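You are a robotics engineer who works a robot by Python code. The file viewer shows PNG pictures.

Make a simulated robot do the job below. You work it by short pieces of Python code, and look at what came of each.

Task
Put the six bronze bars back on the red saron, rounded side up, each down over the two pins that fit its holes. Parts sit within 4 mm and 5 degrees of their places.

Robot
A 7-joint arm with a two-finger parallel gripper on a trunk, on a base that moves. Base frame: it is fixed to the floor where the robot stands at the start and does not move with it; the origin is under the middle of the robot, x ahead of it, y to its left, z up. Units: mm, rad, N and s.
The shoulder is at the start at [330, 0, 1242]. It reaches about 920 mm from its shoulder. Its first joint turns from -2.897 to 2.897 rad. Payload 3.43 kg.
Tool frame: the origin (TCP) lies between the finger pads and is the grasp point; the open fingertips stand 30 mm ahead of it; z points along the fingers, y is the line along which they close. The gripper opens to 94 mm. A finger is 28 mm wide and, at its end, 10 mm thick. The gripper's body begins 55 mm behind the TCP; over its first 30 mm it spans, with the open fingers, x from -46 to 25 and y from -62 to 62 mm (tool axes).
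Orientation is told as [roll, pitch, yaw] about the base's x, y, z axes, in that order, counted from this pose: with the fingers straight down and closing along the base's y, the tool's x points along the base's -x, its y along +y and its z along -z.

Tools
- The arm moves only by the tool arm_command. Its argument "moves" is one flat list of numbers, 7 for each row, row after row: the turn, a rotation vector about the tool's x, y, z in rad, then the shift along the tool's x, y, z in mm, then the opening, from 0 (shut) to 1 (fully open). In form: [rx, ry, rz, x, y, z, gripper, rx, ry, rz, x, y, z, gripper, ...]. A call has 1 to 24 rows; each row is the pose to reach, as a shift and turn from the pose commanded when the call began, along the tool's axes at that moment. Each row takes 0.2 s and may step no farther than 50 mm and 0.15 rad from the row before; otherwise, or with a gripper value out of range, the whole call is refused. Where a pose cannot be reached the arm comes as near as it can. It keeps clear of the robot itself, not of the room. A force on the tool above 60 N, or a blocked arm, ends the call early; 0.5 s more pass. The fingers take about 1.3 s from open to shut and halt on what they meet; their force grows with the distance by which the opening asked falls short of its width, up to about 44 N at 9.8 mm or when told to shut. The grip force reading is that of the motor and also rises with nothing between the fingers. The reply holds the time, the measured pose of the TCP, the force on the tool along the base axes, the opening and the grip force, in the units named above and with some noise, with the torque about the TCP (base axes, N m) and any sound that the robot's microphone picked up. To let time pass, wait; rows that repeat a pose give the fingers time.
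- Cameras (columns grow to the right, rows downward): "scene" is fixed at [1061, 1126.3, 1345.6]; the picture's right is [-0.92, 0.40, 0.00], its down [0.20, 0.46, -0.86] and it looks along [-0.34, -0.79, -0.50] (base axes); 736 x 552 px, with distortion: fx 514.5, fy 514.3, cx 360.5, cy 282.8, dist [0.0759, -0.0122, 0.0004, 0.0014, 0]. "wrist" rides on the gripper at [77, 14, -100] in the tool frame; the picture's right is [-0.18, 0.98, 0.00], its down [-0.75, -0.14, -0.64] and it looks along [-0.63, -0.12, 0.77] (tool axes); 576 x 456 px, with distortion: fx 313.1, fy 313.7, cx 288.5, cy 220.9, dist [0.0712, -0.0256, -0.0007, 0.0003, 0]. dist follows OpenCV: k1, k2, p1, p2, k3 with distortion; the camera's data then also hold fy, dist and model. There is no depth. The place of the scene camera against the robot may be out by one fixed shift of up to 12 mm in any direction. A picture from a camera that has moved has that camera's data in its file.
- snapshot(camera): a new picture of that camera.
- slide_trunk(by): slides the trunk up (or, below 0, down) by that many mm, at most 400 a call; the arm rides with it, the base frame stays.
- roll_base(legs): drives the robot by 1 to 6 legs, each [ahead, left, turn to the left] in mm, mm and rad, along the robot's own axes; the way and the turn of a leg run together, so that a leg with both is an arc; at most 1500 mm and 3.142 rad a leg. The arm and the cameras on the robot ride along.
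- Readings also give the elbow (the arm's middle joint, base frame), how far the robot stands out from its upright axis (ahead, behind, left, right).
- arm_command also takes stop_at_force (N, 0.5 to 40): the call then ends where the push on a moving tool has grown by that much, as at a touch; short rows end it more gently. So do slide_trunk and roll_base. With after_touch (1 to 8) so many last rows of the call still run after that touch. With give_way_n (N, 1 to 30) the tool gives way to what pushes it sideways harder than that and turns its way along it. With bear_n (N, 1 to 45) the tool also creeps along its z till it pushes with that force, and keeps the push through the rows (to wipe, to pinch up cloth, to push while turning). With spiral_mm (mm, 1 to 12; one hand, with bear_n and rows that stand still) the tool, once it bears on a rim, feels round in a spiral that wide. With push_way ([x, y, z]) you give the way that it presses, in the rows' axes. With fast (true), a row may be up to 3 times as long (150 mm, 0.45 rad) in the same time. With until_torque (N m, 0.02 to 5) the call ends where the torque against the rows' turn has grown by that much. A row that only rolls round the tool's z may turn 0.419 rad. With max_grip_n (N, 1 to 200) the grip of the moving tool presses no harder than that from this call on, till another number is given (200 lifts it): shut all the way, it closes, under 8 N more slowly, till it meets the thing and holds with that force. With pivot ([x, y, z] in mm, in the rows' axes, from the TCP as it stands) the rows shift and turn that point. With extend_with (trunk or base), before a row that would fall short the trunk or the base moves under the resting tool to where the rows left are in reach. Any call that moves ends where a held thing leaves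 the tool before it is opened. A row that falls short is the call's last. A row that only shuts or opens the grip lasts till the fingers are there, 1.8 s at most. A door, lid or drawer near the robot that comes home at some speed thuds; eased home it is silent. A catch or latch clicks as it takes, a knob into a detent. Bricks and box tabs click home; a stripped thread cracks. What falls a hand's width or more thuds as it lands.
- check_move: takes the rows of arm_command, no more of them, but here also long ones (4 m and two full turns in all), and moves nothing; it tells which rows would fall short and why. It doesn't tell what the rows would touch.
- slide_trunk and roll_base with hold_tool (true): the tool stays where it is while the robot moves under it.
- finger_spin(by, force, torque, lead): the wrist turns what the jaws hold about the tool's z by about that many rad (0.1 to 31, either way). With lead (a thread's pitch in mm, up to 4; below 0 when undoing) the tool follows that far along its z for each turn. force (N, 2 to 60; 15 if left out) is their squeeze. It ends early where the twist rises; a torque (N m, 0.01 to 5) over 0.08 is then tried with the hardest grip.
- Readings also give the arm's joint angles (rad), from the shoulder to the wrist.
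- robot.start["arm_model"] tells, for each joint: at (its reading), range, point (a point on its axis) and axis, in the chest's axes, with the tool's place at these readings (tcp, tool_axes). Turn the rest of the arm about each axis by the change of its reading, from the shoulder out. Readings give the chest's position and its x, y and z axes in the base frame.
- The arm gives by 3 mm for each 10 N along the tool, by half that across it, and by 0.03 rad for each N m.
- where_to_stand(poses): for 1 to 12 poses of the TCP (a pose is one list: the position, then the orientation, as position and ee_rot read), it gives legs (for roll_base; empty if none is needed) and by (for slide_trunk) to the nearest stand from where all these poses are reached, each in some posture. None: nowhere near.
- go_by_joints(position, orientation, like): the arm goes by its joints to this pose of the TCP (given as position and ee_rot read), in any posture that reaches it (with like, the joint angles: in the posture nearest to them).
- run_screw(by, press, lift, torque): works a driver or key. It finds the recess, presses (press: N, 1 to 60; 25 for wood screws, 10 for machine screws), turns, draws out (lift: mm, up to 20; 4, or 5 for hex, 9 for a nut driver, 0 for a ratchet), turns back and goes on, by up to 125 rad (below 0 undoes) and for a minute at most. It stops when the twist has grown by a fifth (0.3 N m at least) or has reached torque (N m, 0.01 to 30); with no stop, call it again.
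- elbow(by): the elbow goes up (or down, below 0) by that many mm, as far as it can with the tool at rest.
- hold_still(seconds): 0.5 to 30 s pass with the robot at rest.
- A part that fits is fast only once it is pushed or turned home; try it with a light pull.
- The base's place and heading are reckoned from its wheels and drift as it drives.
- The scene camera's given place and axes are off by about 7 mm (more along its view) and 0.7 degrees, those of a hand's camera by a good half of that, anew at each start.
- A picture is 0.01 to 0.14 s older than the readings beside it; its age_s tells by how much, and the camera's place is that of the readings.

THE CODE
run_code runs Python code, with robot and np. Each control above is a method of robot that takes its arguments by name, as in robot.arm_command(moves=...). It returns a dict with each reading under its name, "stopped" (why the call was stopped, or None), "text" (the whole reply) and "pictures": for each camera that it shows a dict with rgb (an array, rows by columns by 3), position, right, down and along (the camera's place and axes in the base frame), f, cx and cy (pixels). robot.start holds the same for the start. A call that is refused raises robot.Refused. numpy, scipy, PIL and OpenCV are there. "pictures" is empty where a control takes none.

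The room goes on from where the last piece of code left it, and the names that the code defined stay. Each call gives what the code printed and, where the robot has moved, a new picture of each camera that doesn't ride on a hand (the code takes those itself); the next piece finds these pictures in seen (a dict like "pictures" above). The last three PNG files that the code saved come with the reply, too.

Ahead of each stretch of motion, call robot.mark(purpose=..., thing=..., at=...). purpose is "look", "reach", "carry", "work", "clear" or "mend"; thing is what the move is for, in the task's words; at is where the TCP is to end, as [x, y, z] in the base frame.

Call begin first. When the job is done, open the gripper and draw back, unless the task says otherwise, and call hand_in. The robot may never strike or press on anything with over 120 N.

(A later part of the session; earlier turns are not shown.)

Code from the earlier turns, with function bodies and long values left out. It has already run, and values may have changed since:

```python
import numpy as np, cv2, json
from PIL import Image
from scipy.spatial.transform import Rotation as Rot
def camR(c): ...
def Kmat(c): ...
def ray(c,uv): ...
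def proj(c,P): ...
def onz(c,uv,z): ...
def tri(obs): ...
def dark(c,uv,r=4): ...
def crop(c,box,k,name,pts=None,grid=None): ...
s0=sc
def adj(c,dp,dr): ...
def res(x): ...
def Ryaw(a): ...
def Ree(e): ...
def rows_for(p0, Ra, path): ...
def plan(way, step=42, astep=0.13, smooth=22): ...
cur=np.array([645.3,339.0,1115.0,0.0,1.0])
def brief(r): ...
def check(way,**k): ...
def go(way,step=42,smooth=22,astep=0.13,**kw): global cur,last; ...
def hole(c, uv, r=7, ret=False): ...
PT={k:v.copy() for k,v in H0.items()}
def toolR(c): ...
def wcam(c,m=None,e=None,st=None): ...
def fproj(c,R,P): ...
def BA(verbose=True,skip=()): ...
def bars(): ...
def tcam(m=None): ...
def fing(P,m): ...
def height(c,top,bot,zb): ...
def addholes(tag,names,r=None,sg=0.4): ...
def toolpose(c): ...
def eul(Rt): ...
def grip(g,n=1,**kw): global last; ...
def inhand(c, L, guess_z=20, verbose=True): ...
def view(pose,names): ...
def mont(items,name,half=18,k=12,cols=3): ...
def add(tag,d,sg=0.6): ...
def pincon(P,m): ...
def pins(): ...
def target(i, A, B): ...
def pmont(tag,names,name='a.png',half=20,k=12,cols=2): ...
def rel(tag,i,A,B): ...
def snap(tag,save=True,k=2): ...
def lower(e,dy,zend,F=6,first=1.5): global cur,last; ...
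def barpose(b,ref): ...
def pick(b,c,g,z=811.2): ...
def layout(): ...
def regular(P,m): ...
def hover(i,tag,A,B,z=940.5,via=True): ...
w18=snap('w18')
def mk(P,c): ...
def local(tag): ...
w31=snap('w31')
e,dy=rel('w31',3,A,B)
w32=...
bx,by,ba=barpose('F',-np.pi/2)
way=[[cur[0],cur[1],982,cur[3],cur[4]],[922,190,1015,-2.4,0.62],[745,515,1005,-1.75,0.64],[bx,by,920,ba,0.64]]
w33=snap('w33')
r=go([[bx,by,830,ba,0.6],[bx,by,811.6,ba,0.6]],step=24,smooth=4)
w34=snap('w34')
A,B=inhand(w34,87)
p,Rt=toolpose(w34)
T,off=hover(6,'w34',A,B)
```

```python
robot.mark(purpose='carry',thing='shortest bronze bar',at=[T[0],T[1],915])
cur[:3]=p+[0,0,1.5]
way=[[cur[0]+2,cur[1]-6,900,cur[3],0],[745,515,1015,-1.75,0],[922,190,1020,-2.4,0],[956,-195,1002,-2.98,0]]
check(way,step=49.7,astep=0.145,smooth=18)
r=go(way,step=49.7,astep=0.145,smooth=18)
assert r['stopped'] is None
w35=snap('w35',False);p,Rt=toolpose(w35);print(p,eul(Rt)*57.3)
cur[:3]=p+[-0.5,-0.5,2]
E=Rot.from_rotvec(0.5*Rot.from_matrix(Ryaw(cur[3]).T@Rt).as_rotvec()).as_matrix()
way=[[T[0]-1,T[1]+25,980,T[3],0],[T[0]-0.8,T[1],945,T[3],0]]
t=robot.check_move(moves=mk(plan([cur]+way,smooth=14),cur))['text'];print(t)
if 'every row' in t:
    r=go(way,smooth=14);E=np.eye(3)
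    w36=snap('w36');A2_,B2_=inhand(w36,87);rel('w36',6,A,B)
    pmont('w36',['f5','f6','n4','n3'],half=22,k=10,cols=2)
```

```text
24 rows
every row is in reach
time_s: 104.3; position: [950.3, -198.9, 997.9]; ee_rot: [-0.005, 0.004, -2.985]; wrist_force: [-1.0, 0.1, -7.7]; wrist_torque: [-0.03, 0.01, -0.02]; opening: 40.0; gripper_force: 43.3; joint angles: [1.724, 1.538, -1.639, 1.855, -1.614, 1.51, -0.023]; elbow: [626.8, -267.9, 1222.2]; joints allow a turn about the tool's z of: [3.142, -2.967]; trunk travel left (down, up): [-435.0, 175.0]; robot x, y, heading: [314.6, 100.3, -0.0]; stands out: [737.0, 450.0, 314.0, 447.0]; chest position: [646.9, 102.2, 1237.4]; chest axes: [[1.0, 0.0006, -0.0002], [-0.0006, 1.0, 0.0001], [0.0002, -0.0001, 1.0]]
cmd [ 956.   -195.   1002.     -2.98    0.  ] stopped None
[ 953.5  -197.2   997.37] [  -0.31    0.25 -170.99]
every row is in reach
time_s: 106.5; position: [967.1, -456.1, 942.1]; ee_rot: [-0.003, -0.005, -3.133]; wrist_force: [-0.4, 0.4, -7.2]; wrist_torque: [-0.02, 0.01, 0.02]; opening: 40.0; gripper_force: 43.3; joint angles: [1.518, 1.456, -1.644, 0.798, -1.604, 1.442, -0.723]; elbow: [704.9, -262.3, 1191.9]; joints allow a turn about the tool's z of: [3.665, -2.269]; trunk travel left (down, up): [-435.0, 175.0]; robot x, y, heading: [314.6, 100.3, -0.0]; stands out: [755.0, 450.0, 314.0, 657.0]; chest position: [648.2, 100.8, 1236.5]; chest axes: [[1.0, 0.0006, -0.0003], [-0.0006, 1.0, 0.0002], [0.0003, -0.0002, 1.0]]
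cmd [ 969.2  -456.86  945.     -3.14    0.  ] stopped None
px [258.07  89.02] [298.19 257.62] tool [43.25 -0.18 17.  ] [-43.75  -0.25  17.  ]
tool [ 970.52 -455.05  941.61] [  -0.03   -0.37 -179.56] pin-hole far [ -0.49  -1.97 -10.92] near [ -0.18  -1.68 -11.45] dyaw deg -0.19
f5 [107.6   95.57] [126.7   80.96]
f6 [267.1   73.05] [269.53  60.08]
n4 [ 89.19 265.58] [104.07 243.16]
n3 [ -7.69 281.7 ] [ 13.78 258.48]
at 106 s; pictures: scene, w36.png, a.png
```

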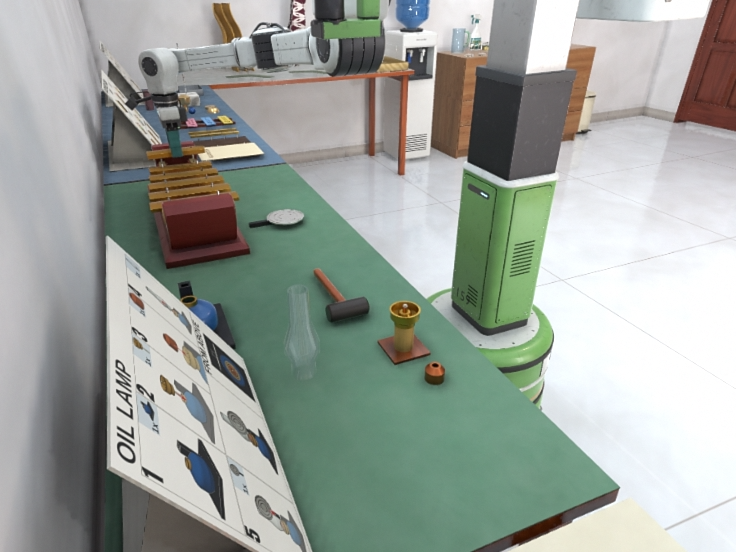

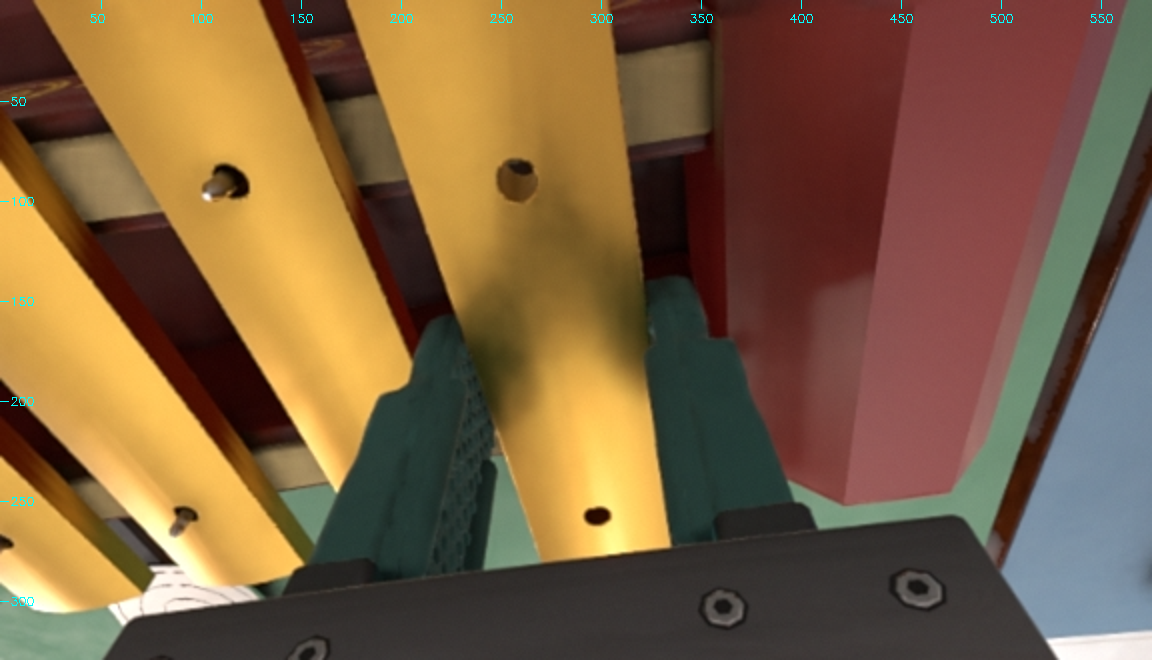

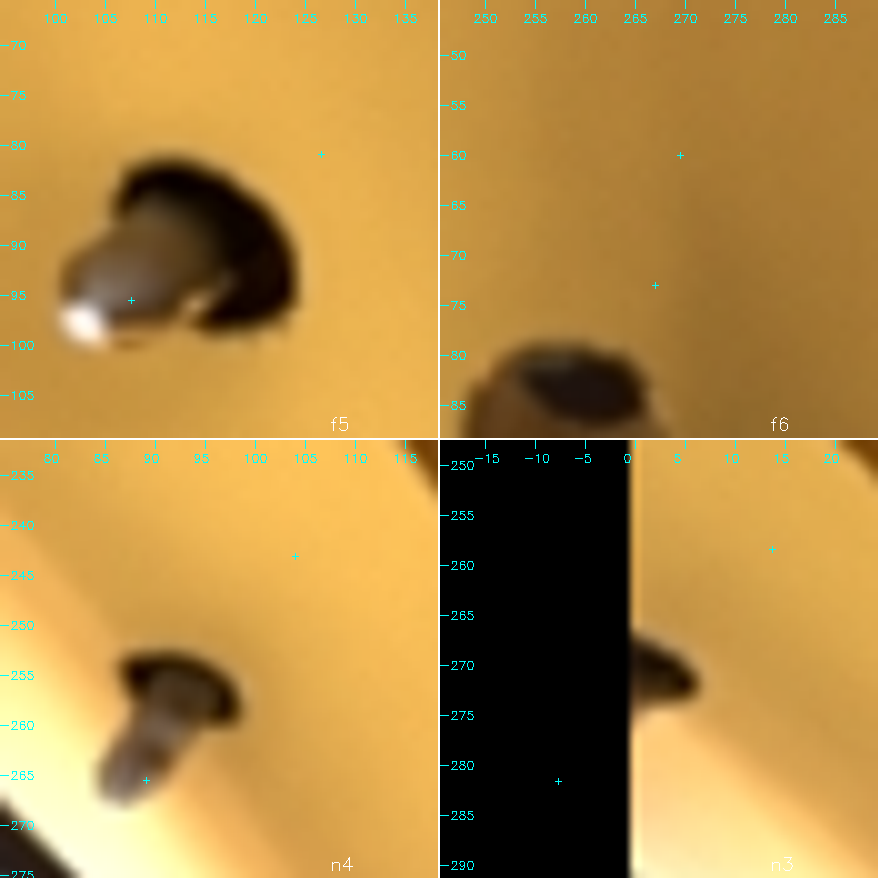

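```python
add('w36',{'f5':(105.6,94.7),'n4':(87.3,265.2)})
local('w36');e,dy=rel('w36',6,A,B)
p,Rt=toolpose(w36);cur[2]=p[2]+2.5
if np.abs(e[:2]).max()<2.0:
    r=lower(e*[0.85,0.35,0],dy*0.4,912.5,first=1.5)
    w37=snap('w37')
```

```text
local [-0.46 -0.64 -0.03 -0.01 -0.01  0.02] 0.3
tool [ 970.06 -455.74  941.57] [  -0.03   -0.37 -179.53] pin-hole far [ -0.03  -1.3  -10.89] near [  0.27  -0.97 -11.41] dyaw deg -0.21
time_s: 109.5; position: [967.8, -457.4, 914.9]; ee_rot: [-0.001, 0.005, -3.135]; wrist_force: [0.5, -0.3, -6.5]; wrist_torque: [-0.01, -0.02, 0.03]; opening: 40.0; gripper_force: 44.0; joint angles: [1.511, 1.415, -1.655, 0.773, -1.616, 1.398, -0.737]; elbow: [704.6, -260.4, 1177.7]; joints allow a turn about the tool's z of: [3.665, -2.269]; trunk travel left (down, up): [-433.0, 177.0]; robot x, y, heading: [314.6, 100.3, -0.0]; stands out: [754.0, 450.0, 314.0, 658.0]; chest position: [648.3, 100.8, 1236.4]; chest axes: [[1.0, 0.0007, -0.0003], [-0.0007, 1.0, 0.0003], [0.0003, -0.0003, 1.0]]; stopped in row 12: the force on the tool changed by as much as was asked; the commanded pose now lies on the row's line, as far along as the tool got
at 110 s; pictures: scene, w37.png
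```

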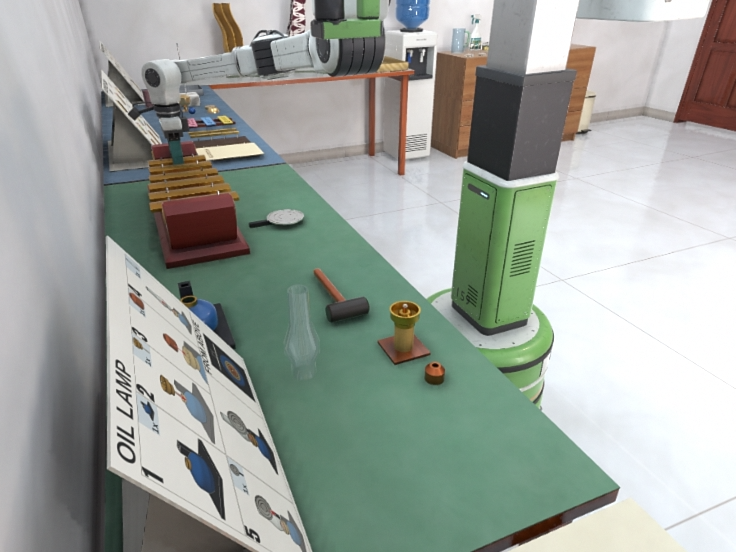

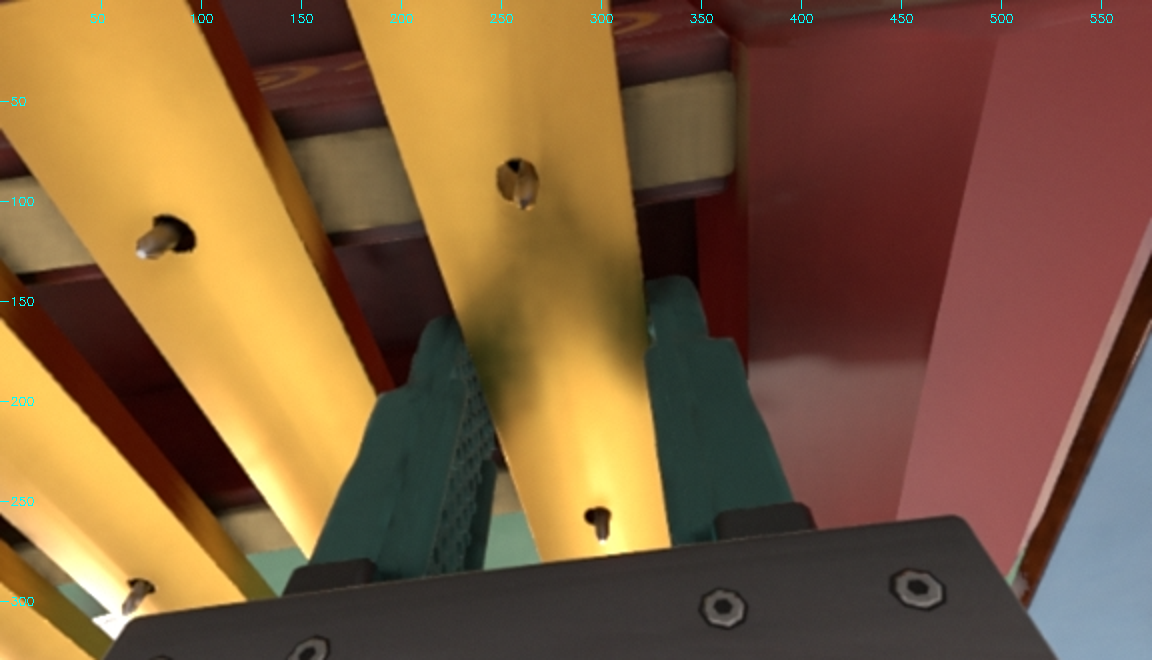

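```python
robot.mark(purpose='clear',thing='shortest bronze bar',at=[1005,-310,1090])
r=grip(47/94);cur[2]=r['position'][2]+1
way=[[cur[0],cur[1],985,cur[3],cur[4]],[1005,-310,1090,cur[3],1.0]]
r=go(way,step=36,smooth=12)
w38=snap('w38',False);crop(w38,(40,0,540,230),3,'w38.png')
sN=robot.snapshot(camera='scene')['pictures']['scene'];crop(sN,(130,125,270,280),7,'a.png')
```

```text
time_s: 110.3; position: [967.5, -457.2, 916.6]; ee_rot: [-0.003, -0.002, -3.136]; wrist_force: [-0.2, 0.5, -0.5]; mean force: [-0.05, 0.06, -2.42]; wrist_torque: [0.03, -0.01, 0.0]; opening: 46.5; gripper_force: 0.0; joint angles: [1.506, 1.417, -1.656, 0.763, -1.614, 1.405, -0.74]; elbow: [708.8, -260.6, 1178.5]; joints allow a turn about the tool's z of: [3.665, -2.269]; trunk travel left (down, up): [-433.0, 177.0]; robot x, y, heading: [314.6, 100.3, -0.0]; stands out: [754.0, 450.0, 314.0, 658.0]; chest position: [648.1, 100.9, 1236.6]; chest axes: [[1.0, 0.0006, -0.0001], [-0.0006, 1.0, 0.0001], [0.0001, -0.0001, 1.0]]
time_s: 112.7; position: [1002.3, -309.2, 1089.6]; ee_rot: [0.003, -0.001, -3.139]; wrist_force: [0.1, -1.2, -0.3]; wrist_torque: [0.01, 0.01, -0.01]; opening: 94.0; gripper_force: 0.1; joint angles: [1.595, 1.674, -1.546, 1.382, -1.477, 1.614, -0.209]; elbow: [676.3, -264.7, 1278.9]; joints allow a turn about the tool's z of: [3.142, -2.793]; trunk travel left (down, up): [-433.0, 177.0]; robot x, y, heading: [314.6, 100.3, -0.0]; stands out: [790.0, 450.0, 314.0, 517.0]; chest position: [648.1, 101.0, 1236.6]; chest axes: [[1.0, 0.0006, -0.0002], [-0.0006, 1.0, 0.0001], [0.0002, -0.0001, 1.0]]
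cmd [1005.   -310.   1090.     -3.14    1.  ] stopped None
at 113 s; pictures: scene, w38.png, a.png
```

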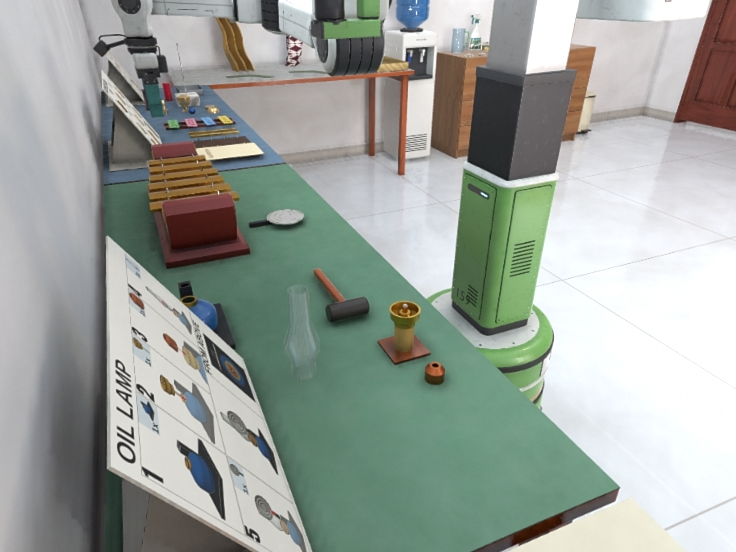

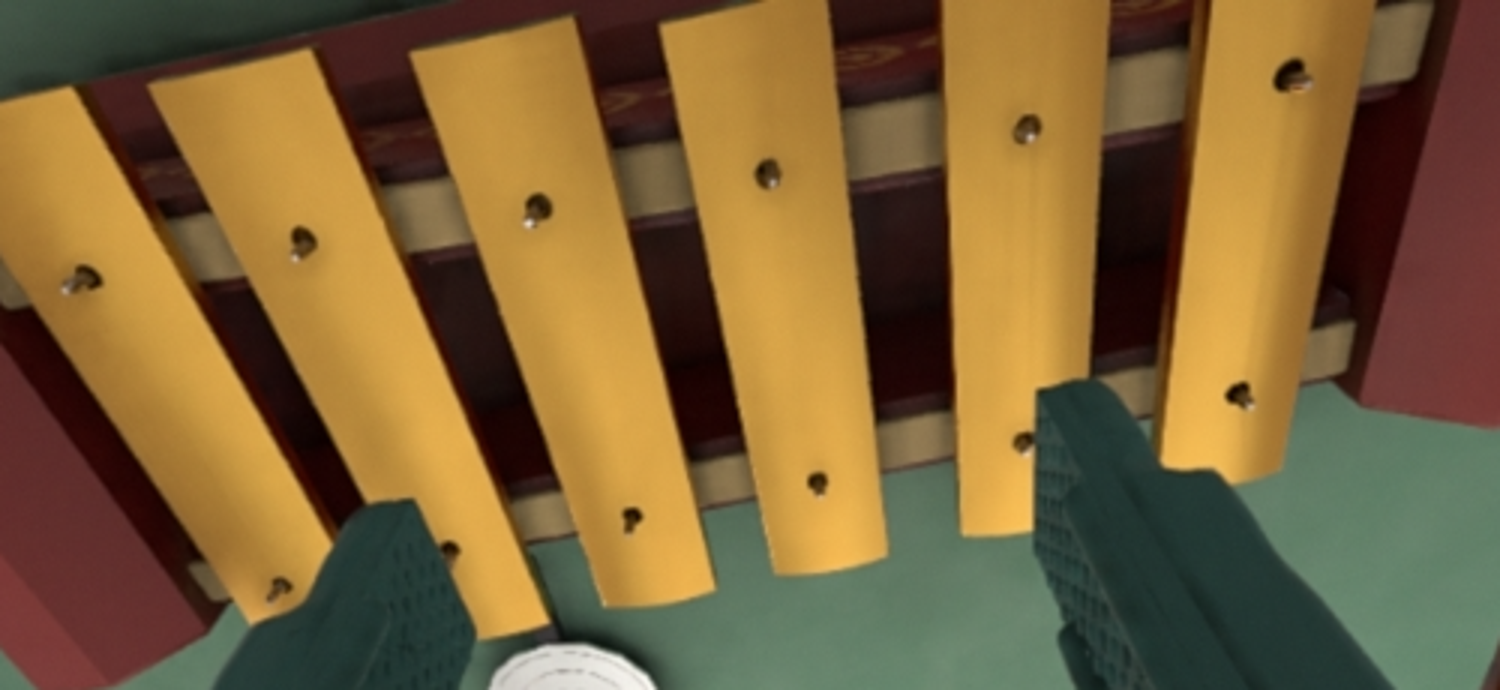

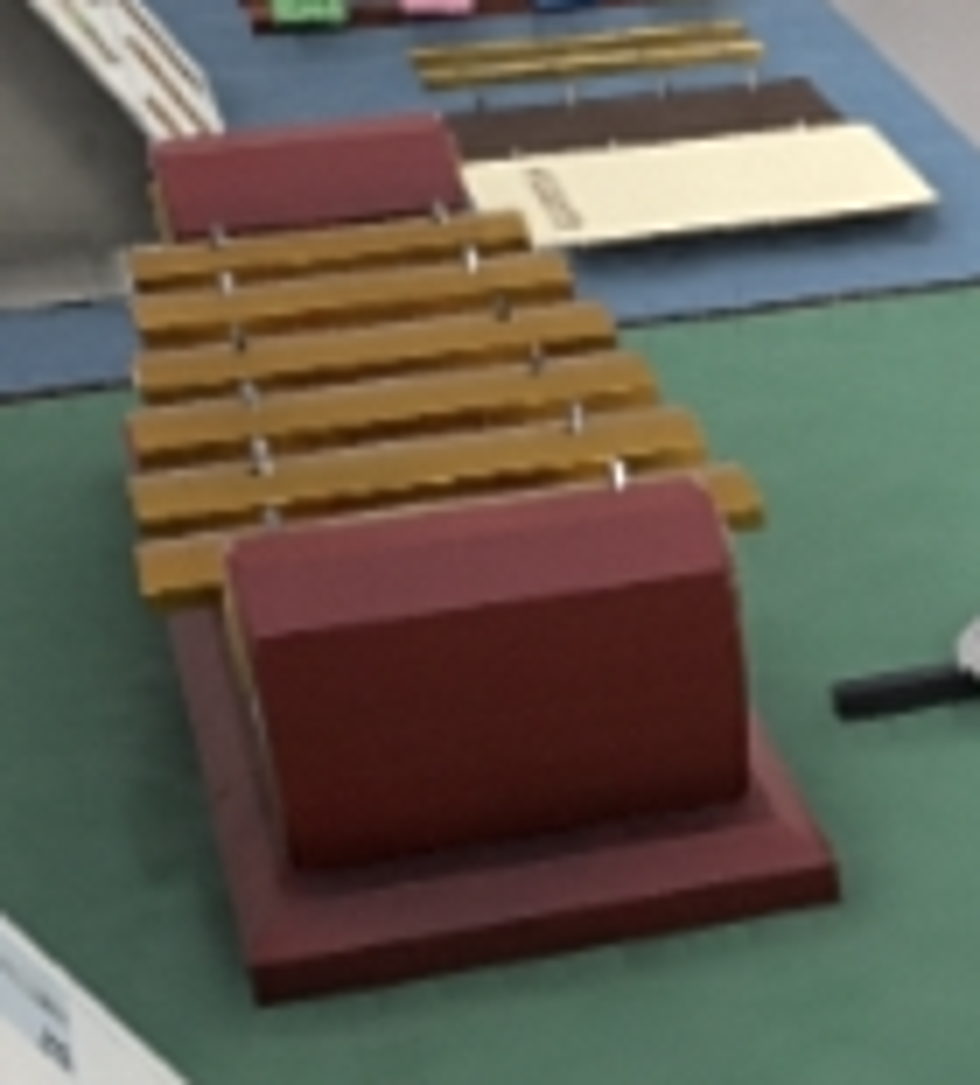

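```python
hs={1:((88,277),(281,586)),2:((304,240),(449,549)),3:((538,206),(632,517)),4:((767,172),(817,482)),5:((1027,128),(1023,442)),6:((1290,75),(1238,394))}
c=wcam(w38)
for i,(a,b) in hs.items():
    z=894.3+0.7*(i-1); F=onz(c,(np.array(a)+.5)/3-.5+[40,0],z);N=onz(c,(np.array(b)+.5)/3-.5+[40,0],z)
    d=F-N;dp=PT[f'f{i}']-PT[f'n{i}']
    print(i,'offset',((F+N)/2-(PT[f'f{i}']+PT[f'n{i}'])/2)[:2],'spacing',round(np.linalg.norm(d),1),round(np.linalg.norm(dp),1),'angle',round(np.degrees(np.arctan2(d[1],d[0])-np.arctan2(dp[1],dp[0])),1))
Image.fromarray(np.hstack([s0['rgb'][60:420,100:480],sN['rgb'][60:420,100:480]])).resize((1520,720),Image.LANCZOS).save('a.png')
```

```text
1 offset [0.19 1.16] spacing 112.0 112.0 angle -0.1
2 offset [2.09 1.37] spacing 106.5 107.2 angle -0.2
3 offset [ 1.27 -0.1 ] spacing 102.3 102.0 angle -0.4
4 offset [0.64 1.81] spacing 97.2 96.9 angle 0.4
5 offset [ 0.01 -0.13] spacing 92.1 91.9 angle -0.3
6 offset [1.1  2.04] spacing 86.8 86.7 angle 0.0
at 113 s; pictures: a.png
```

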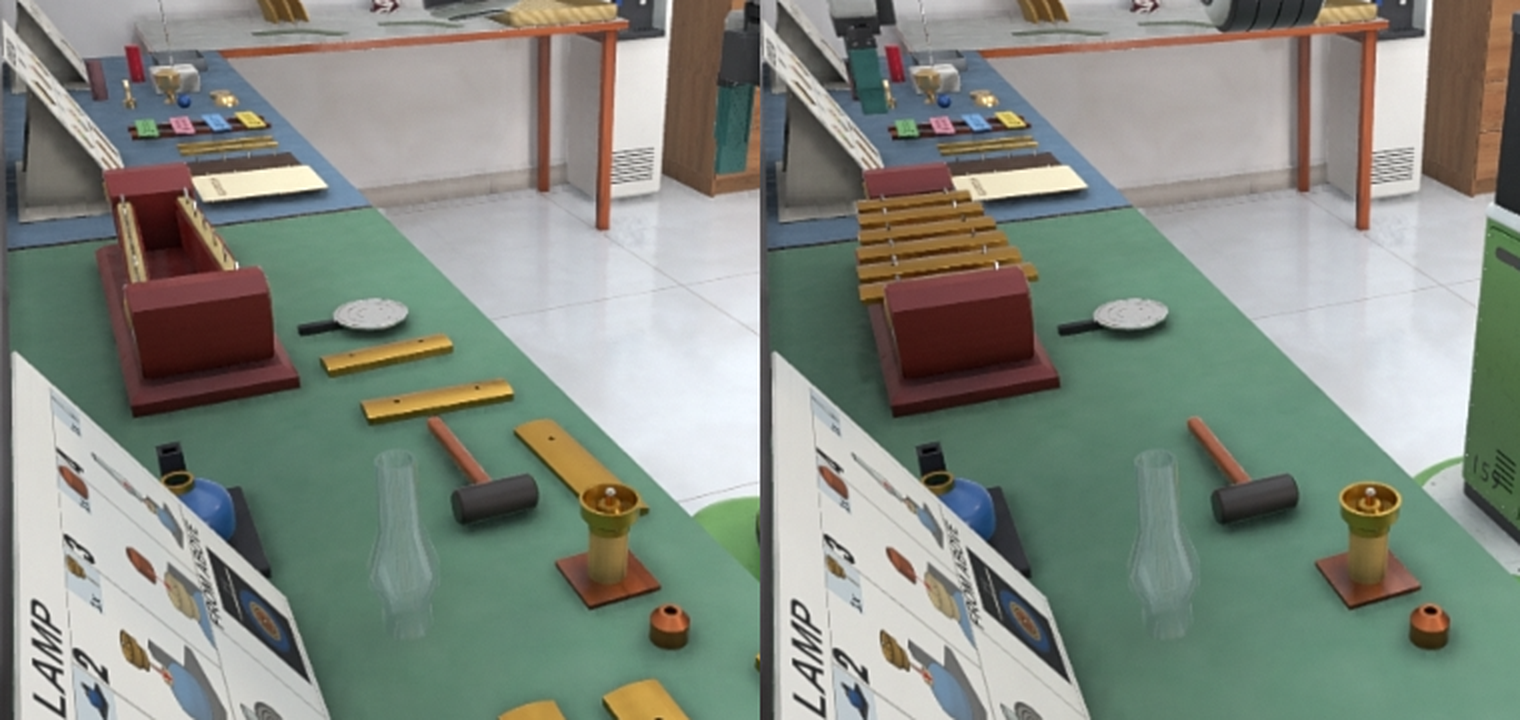

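Request:
hand_in()

```text
Handed in.
```

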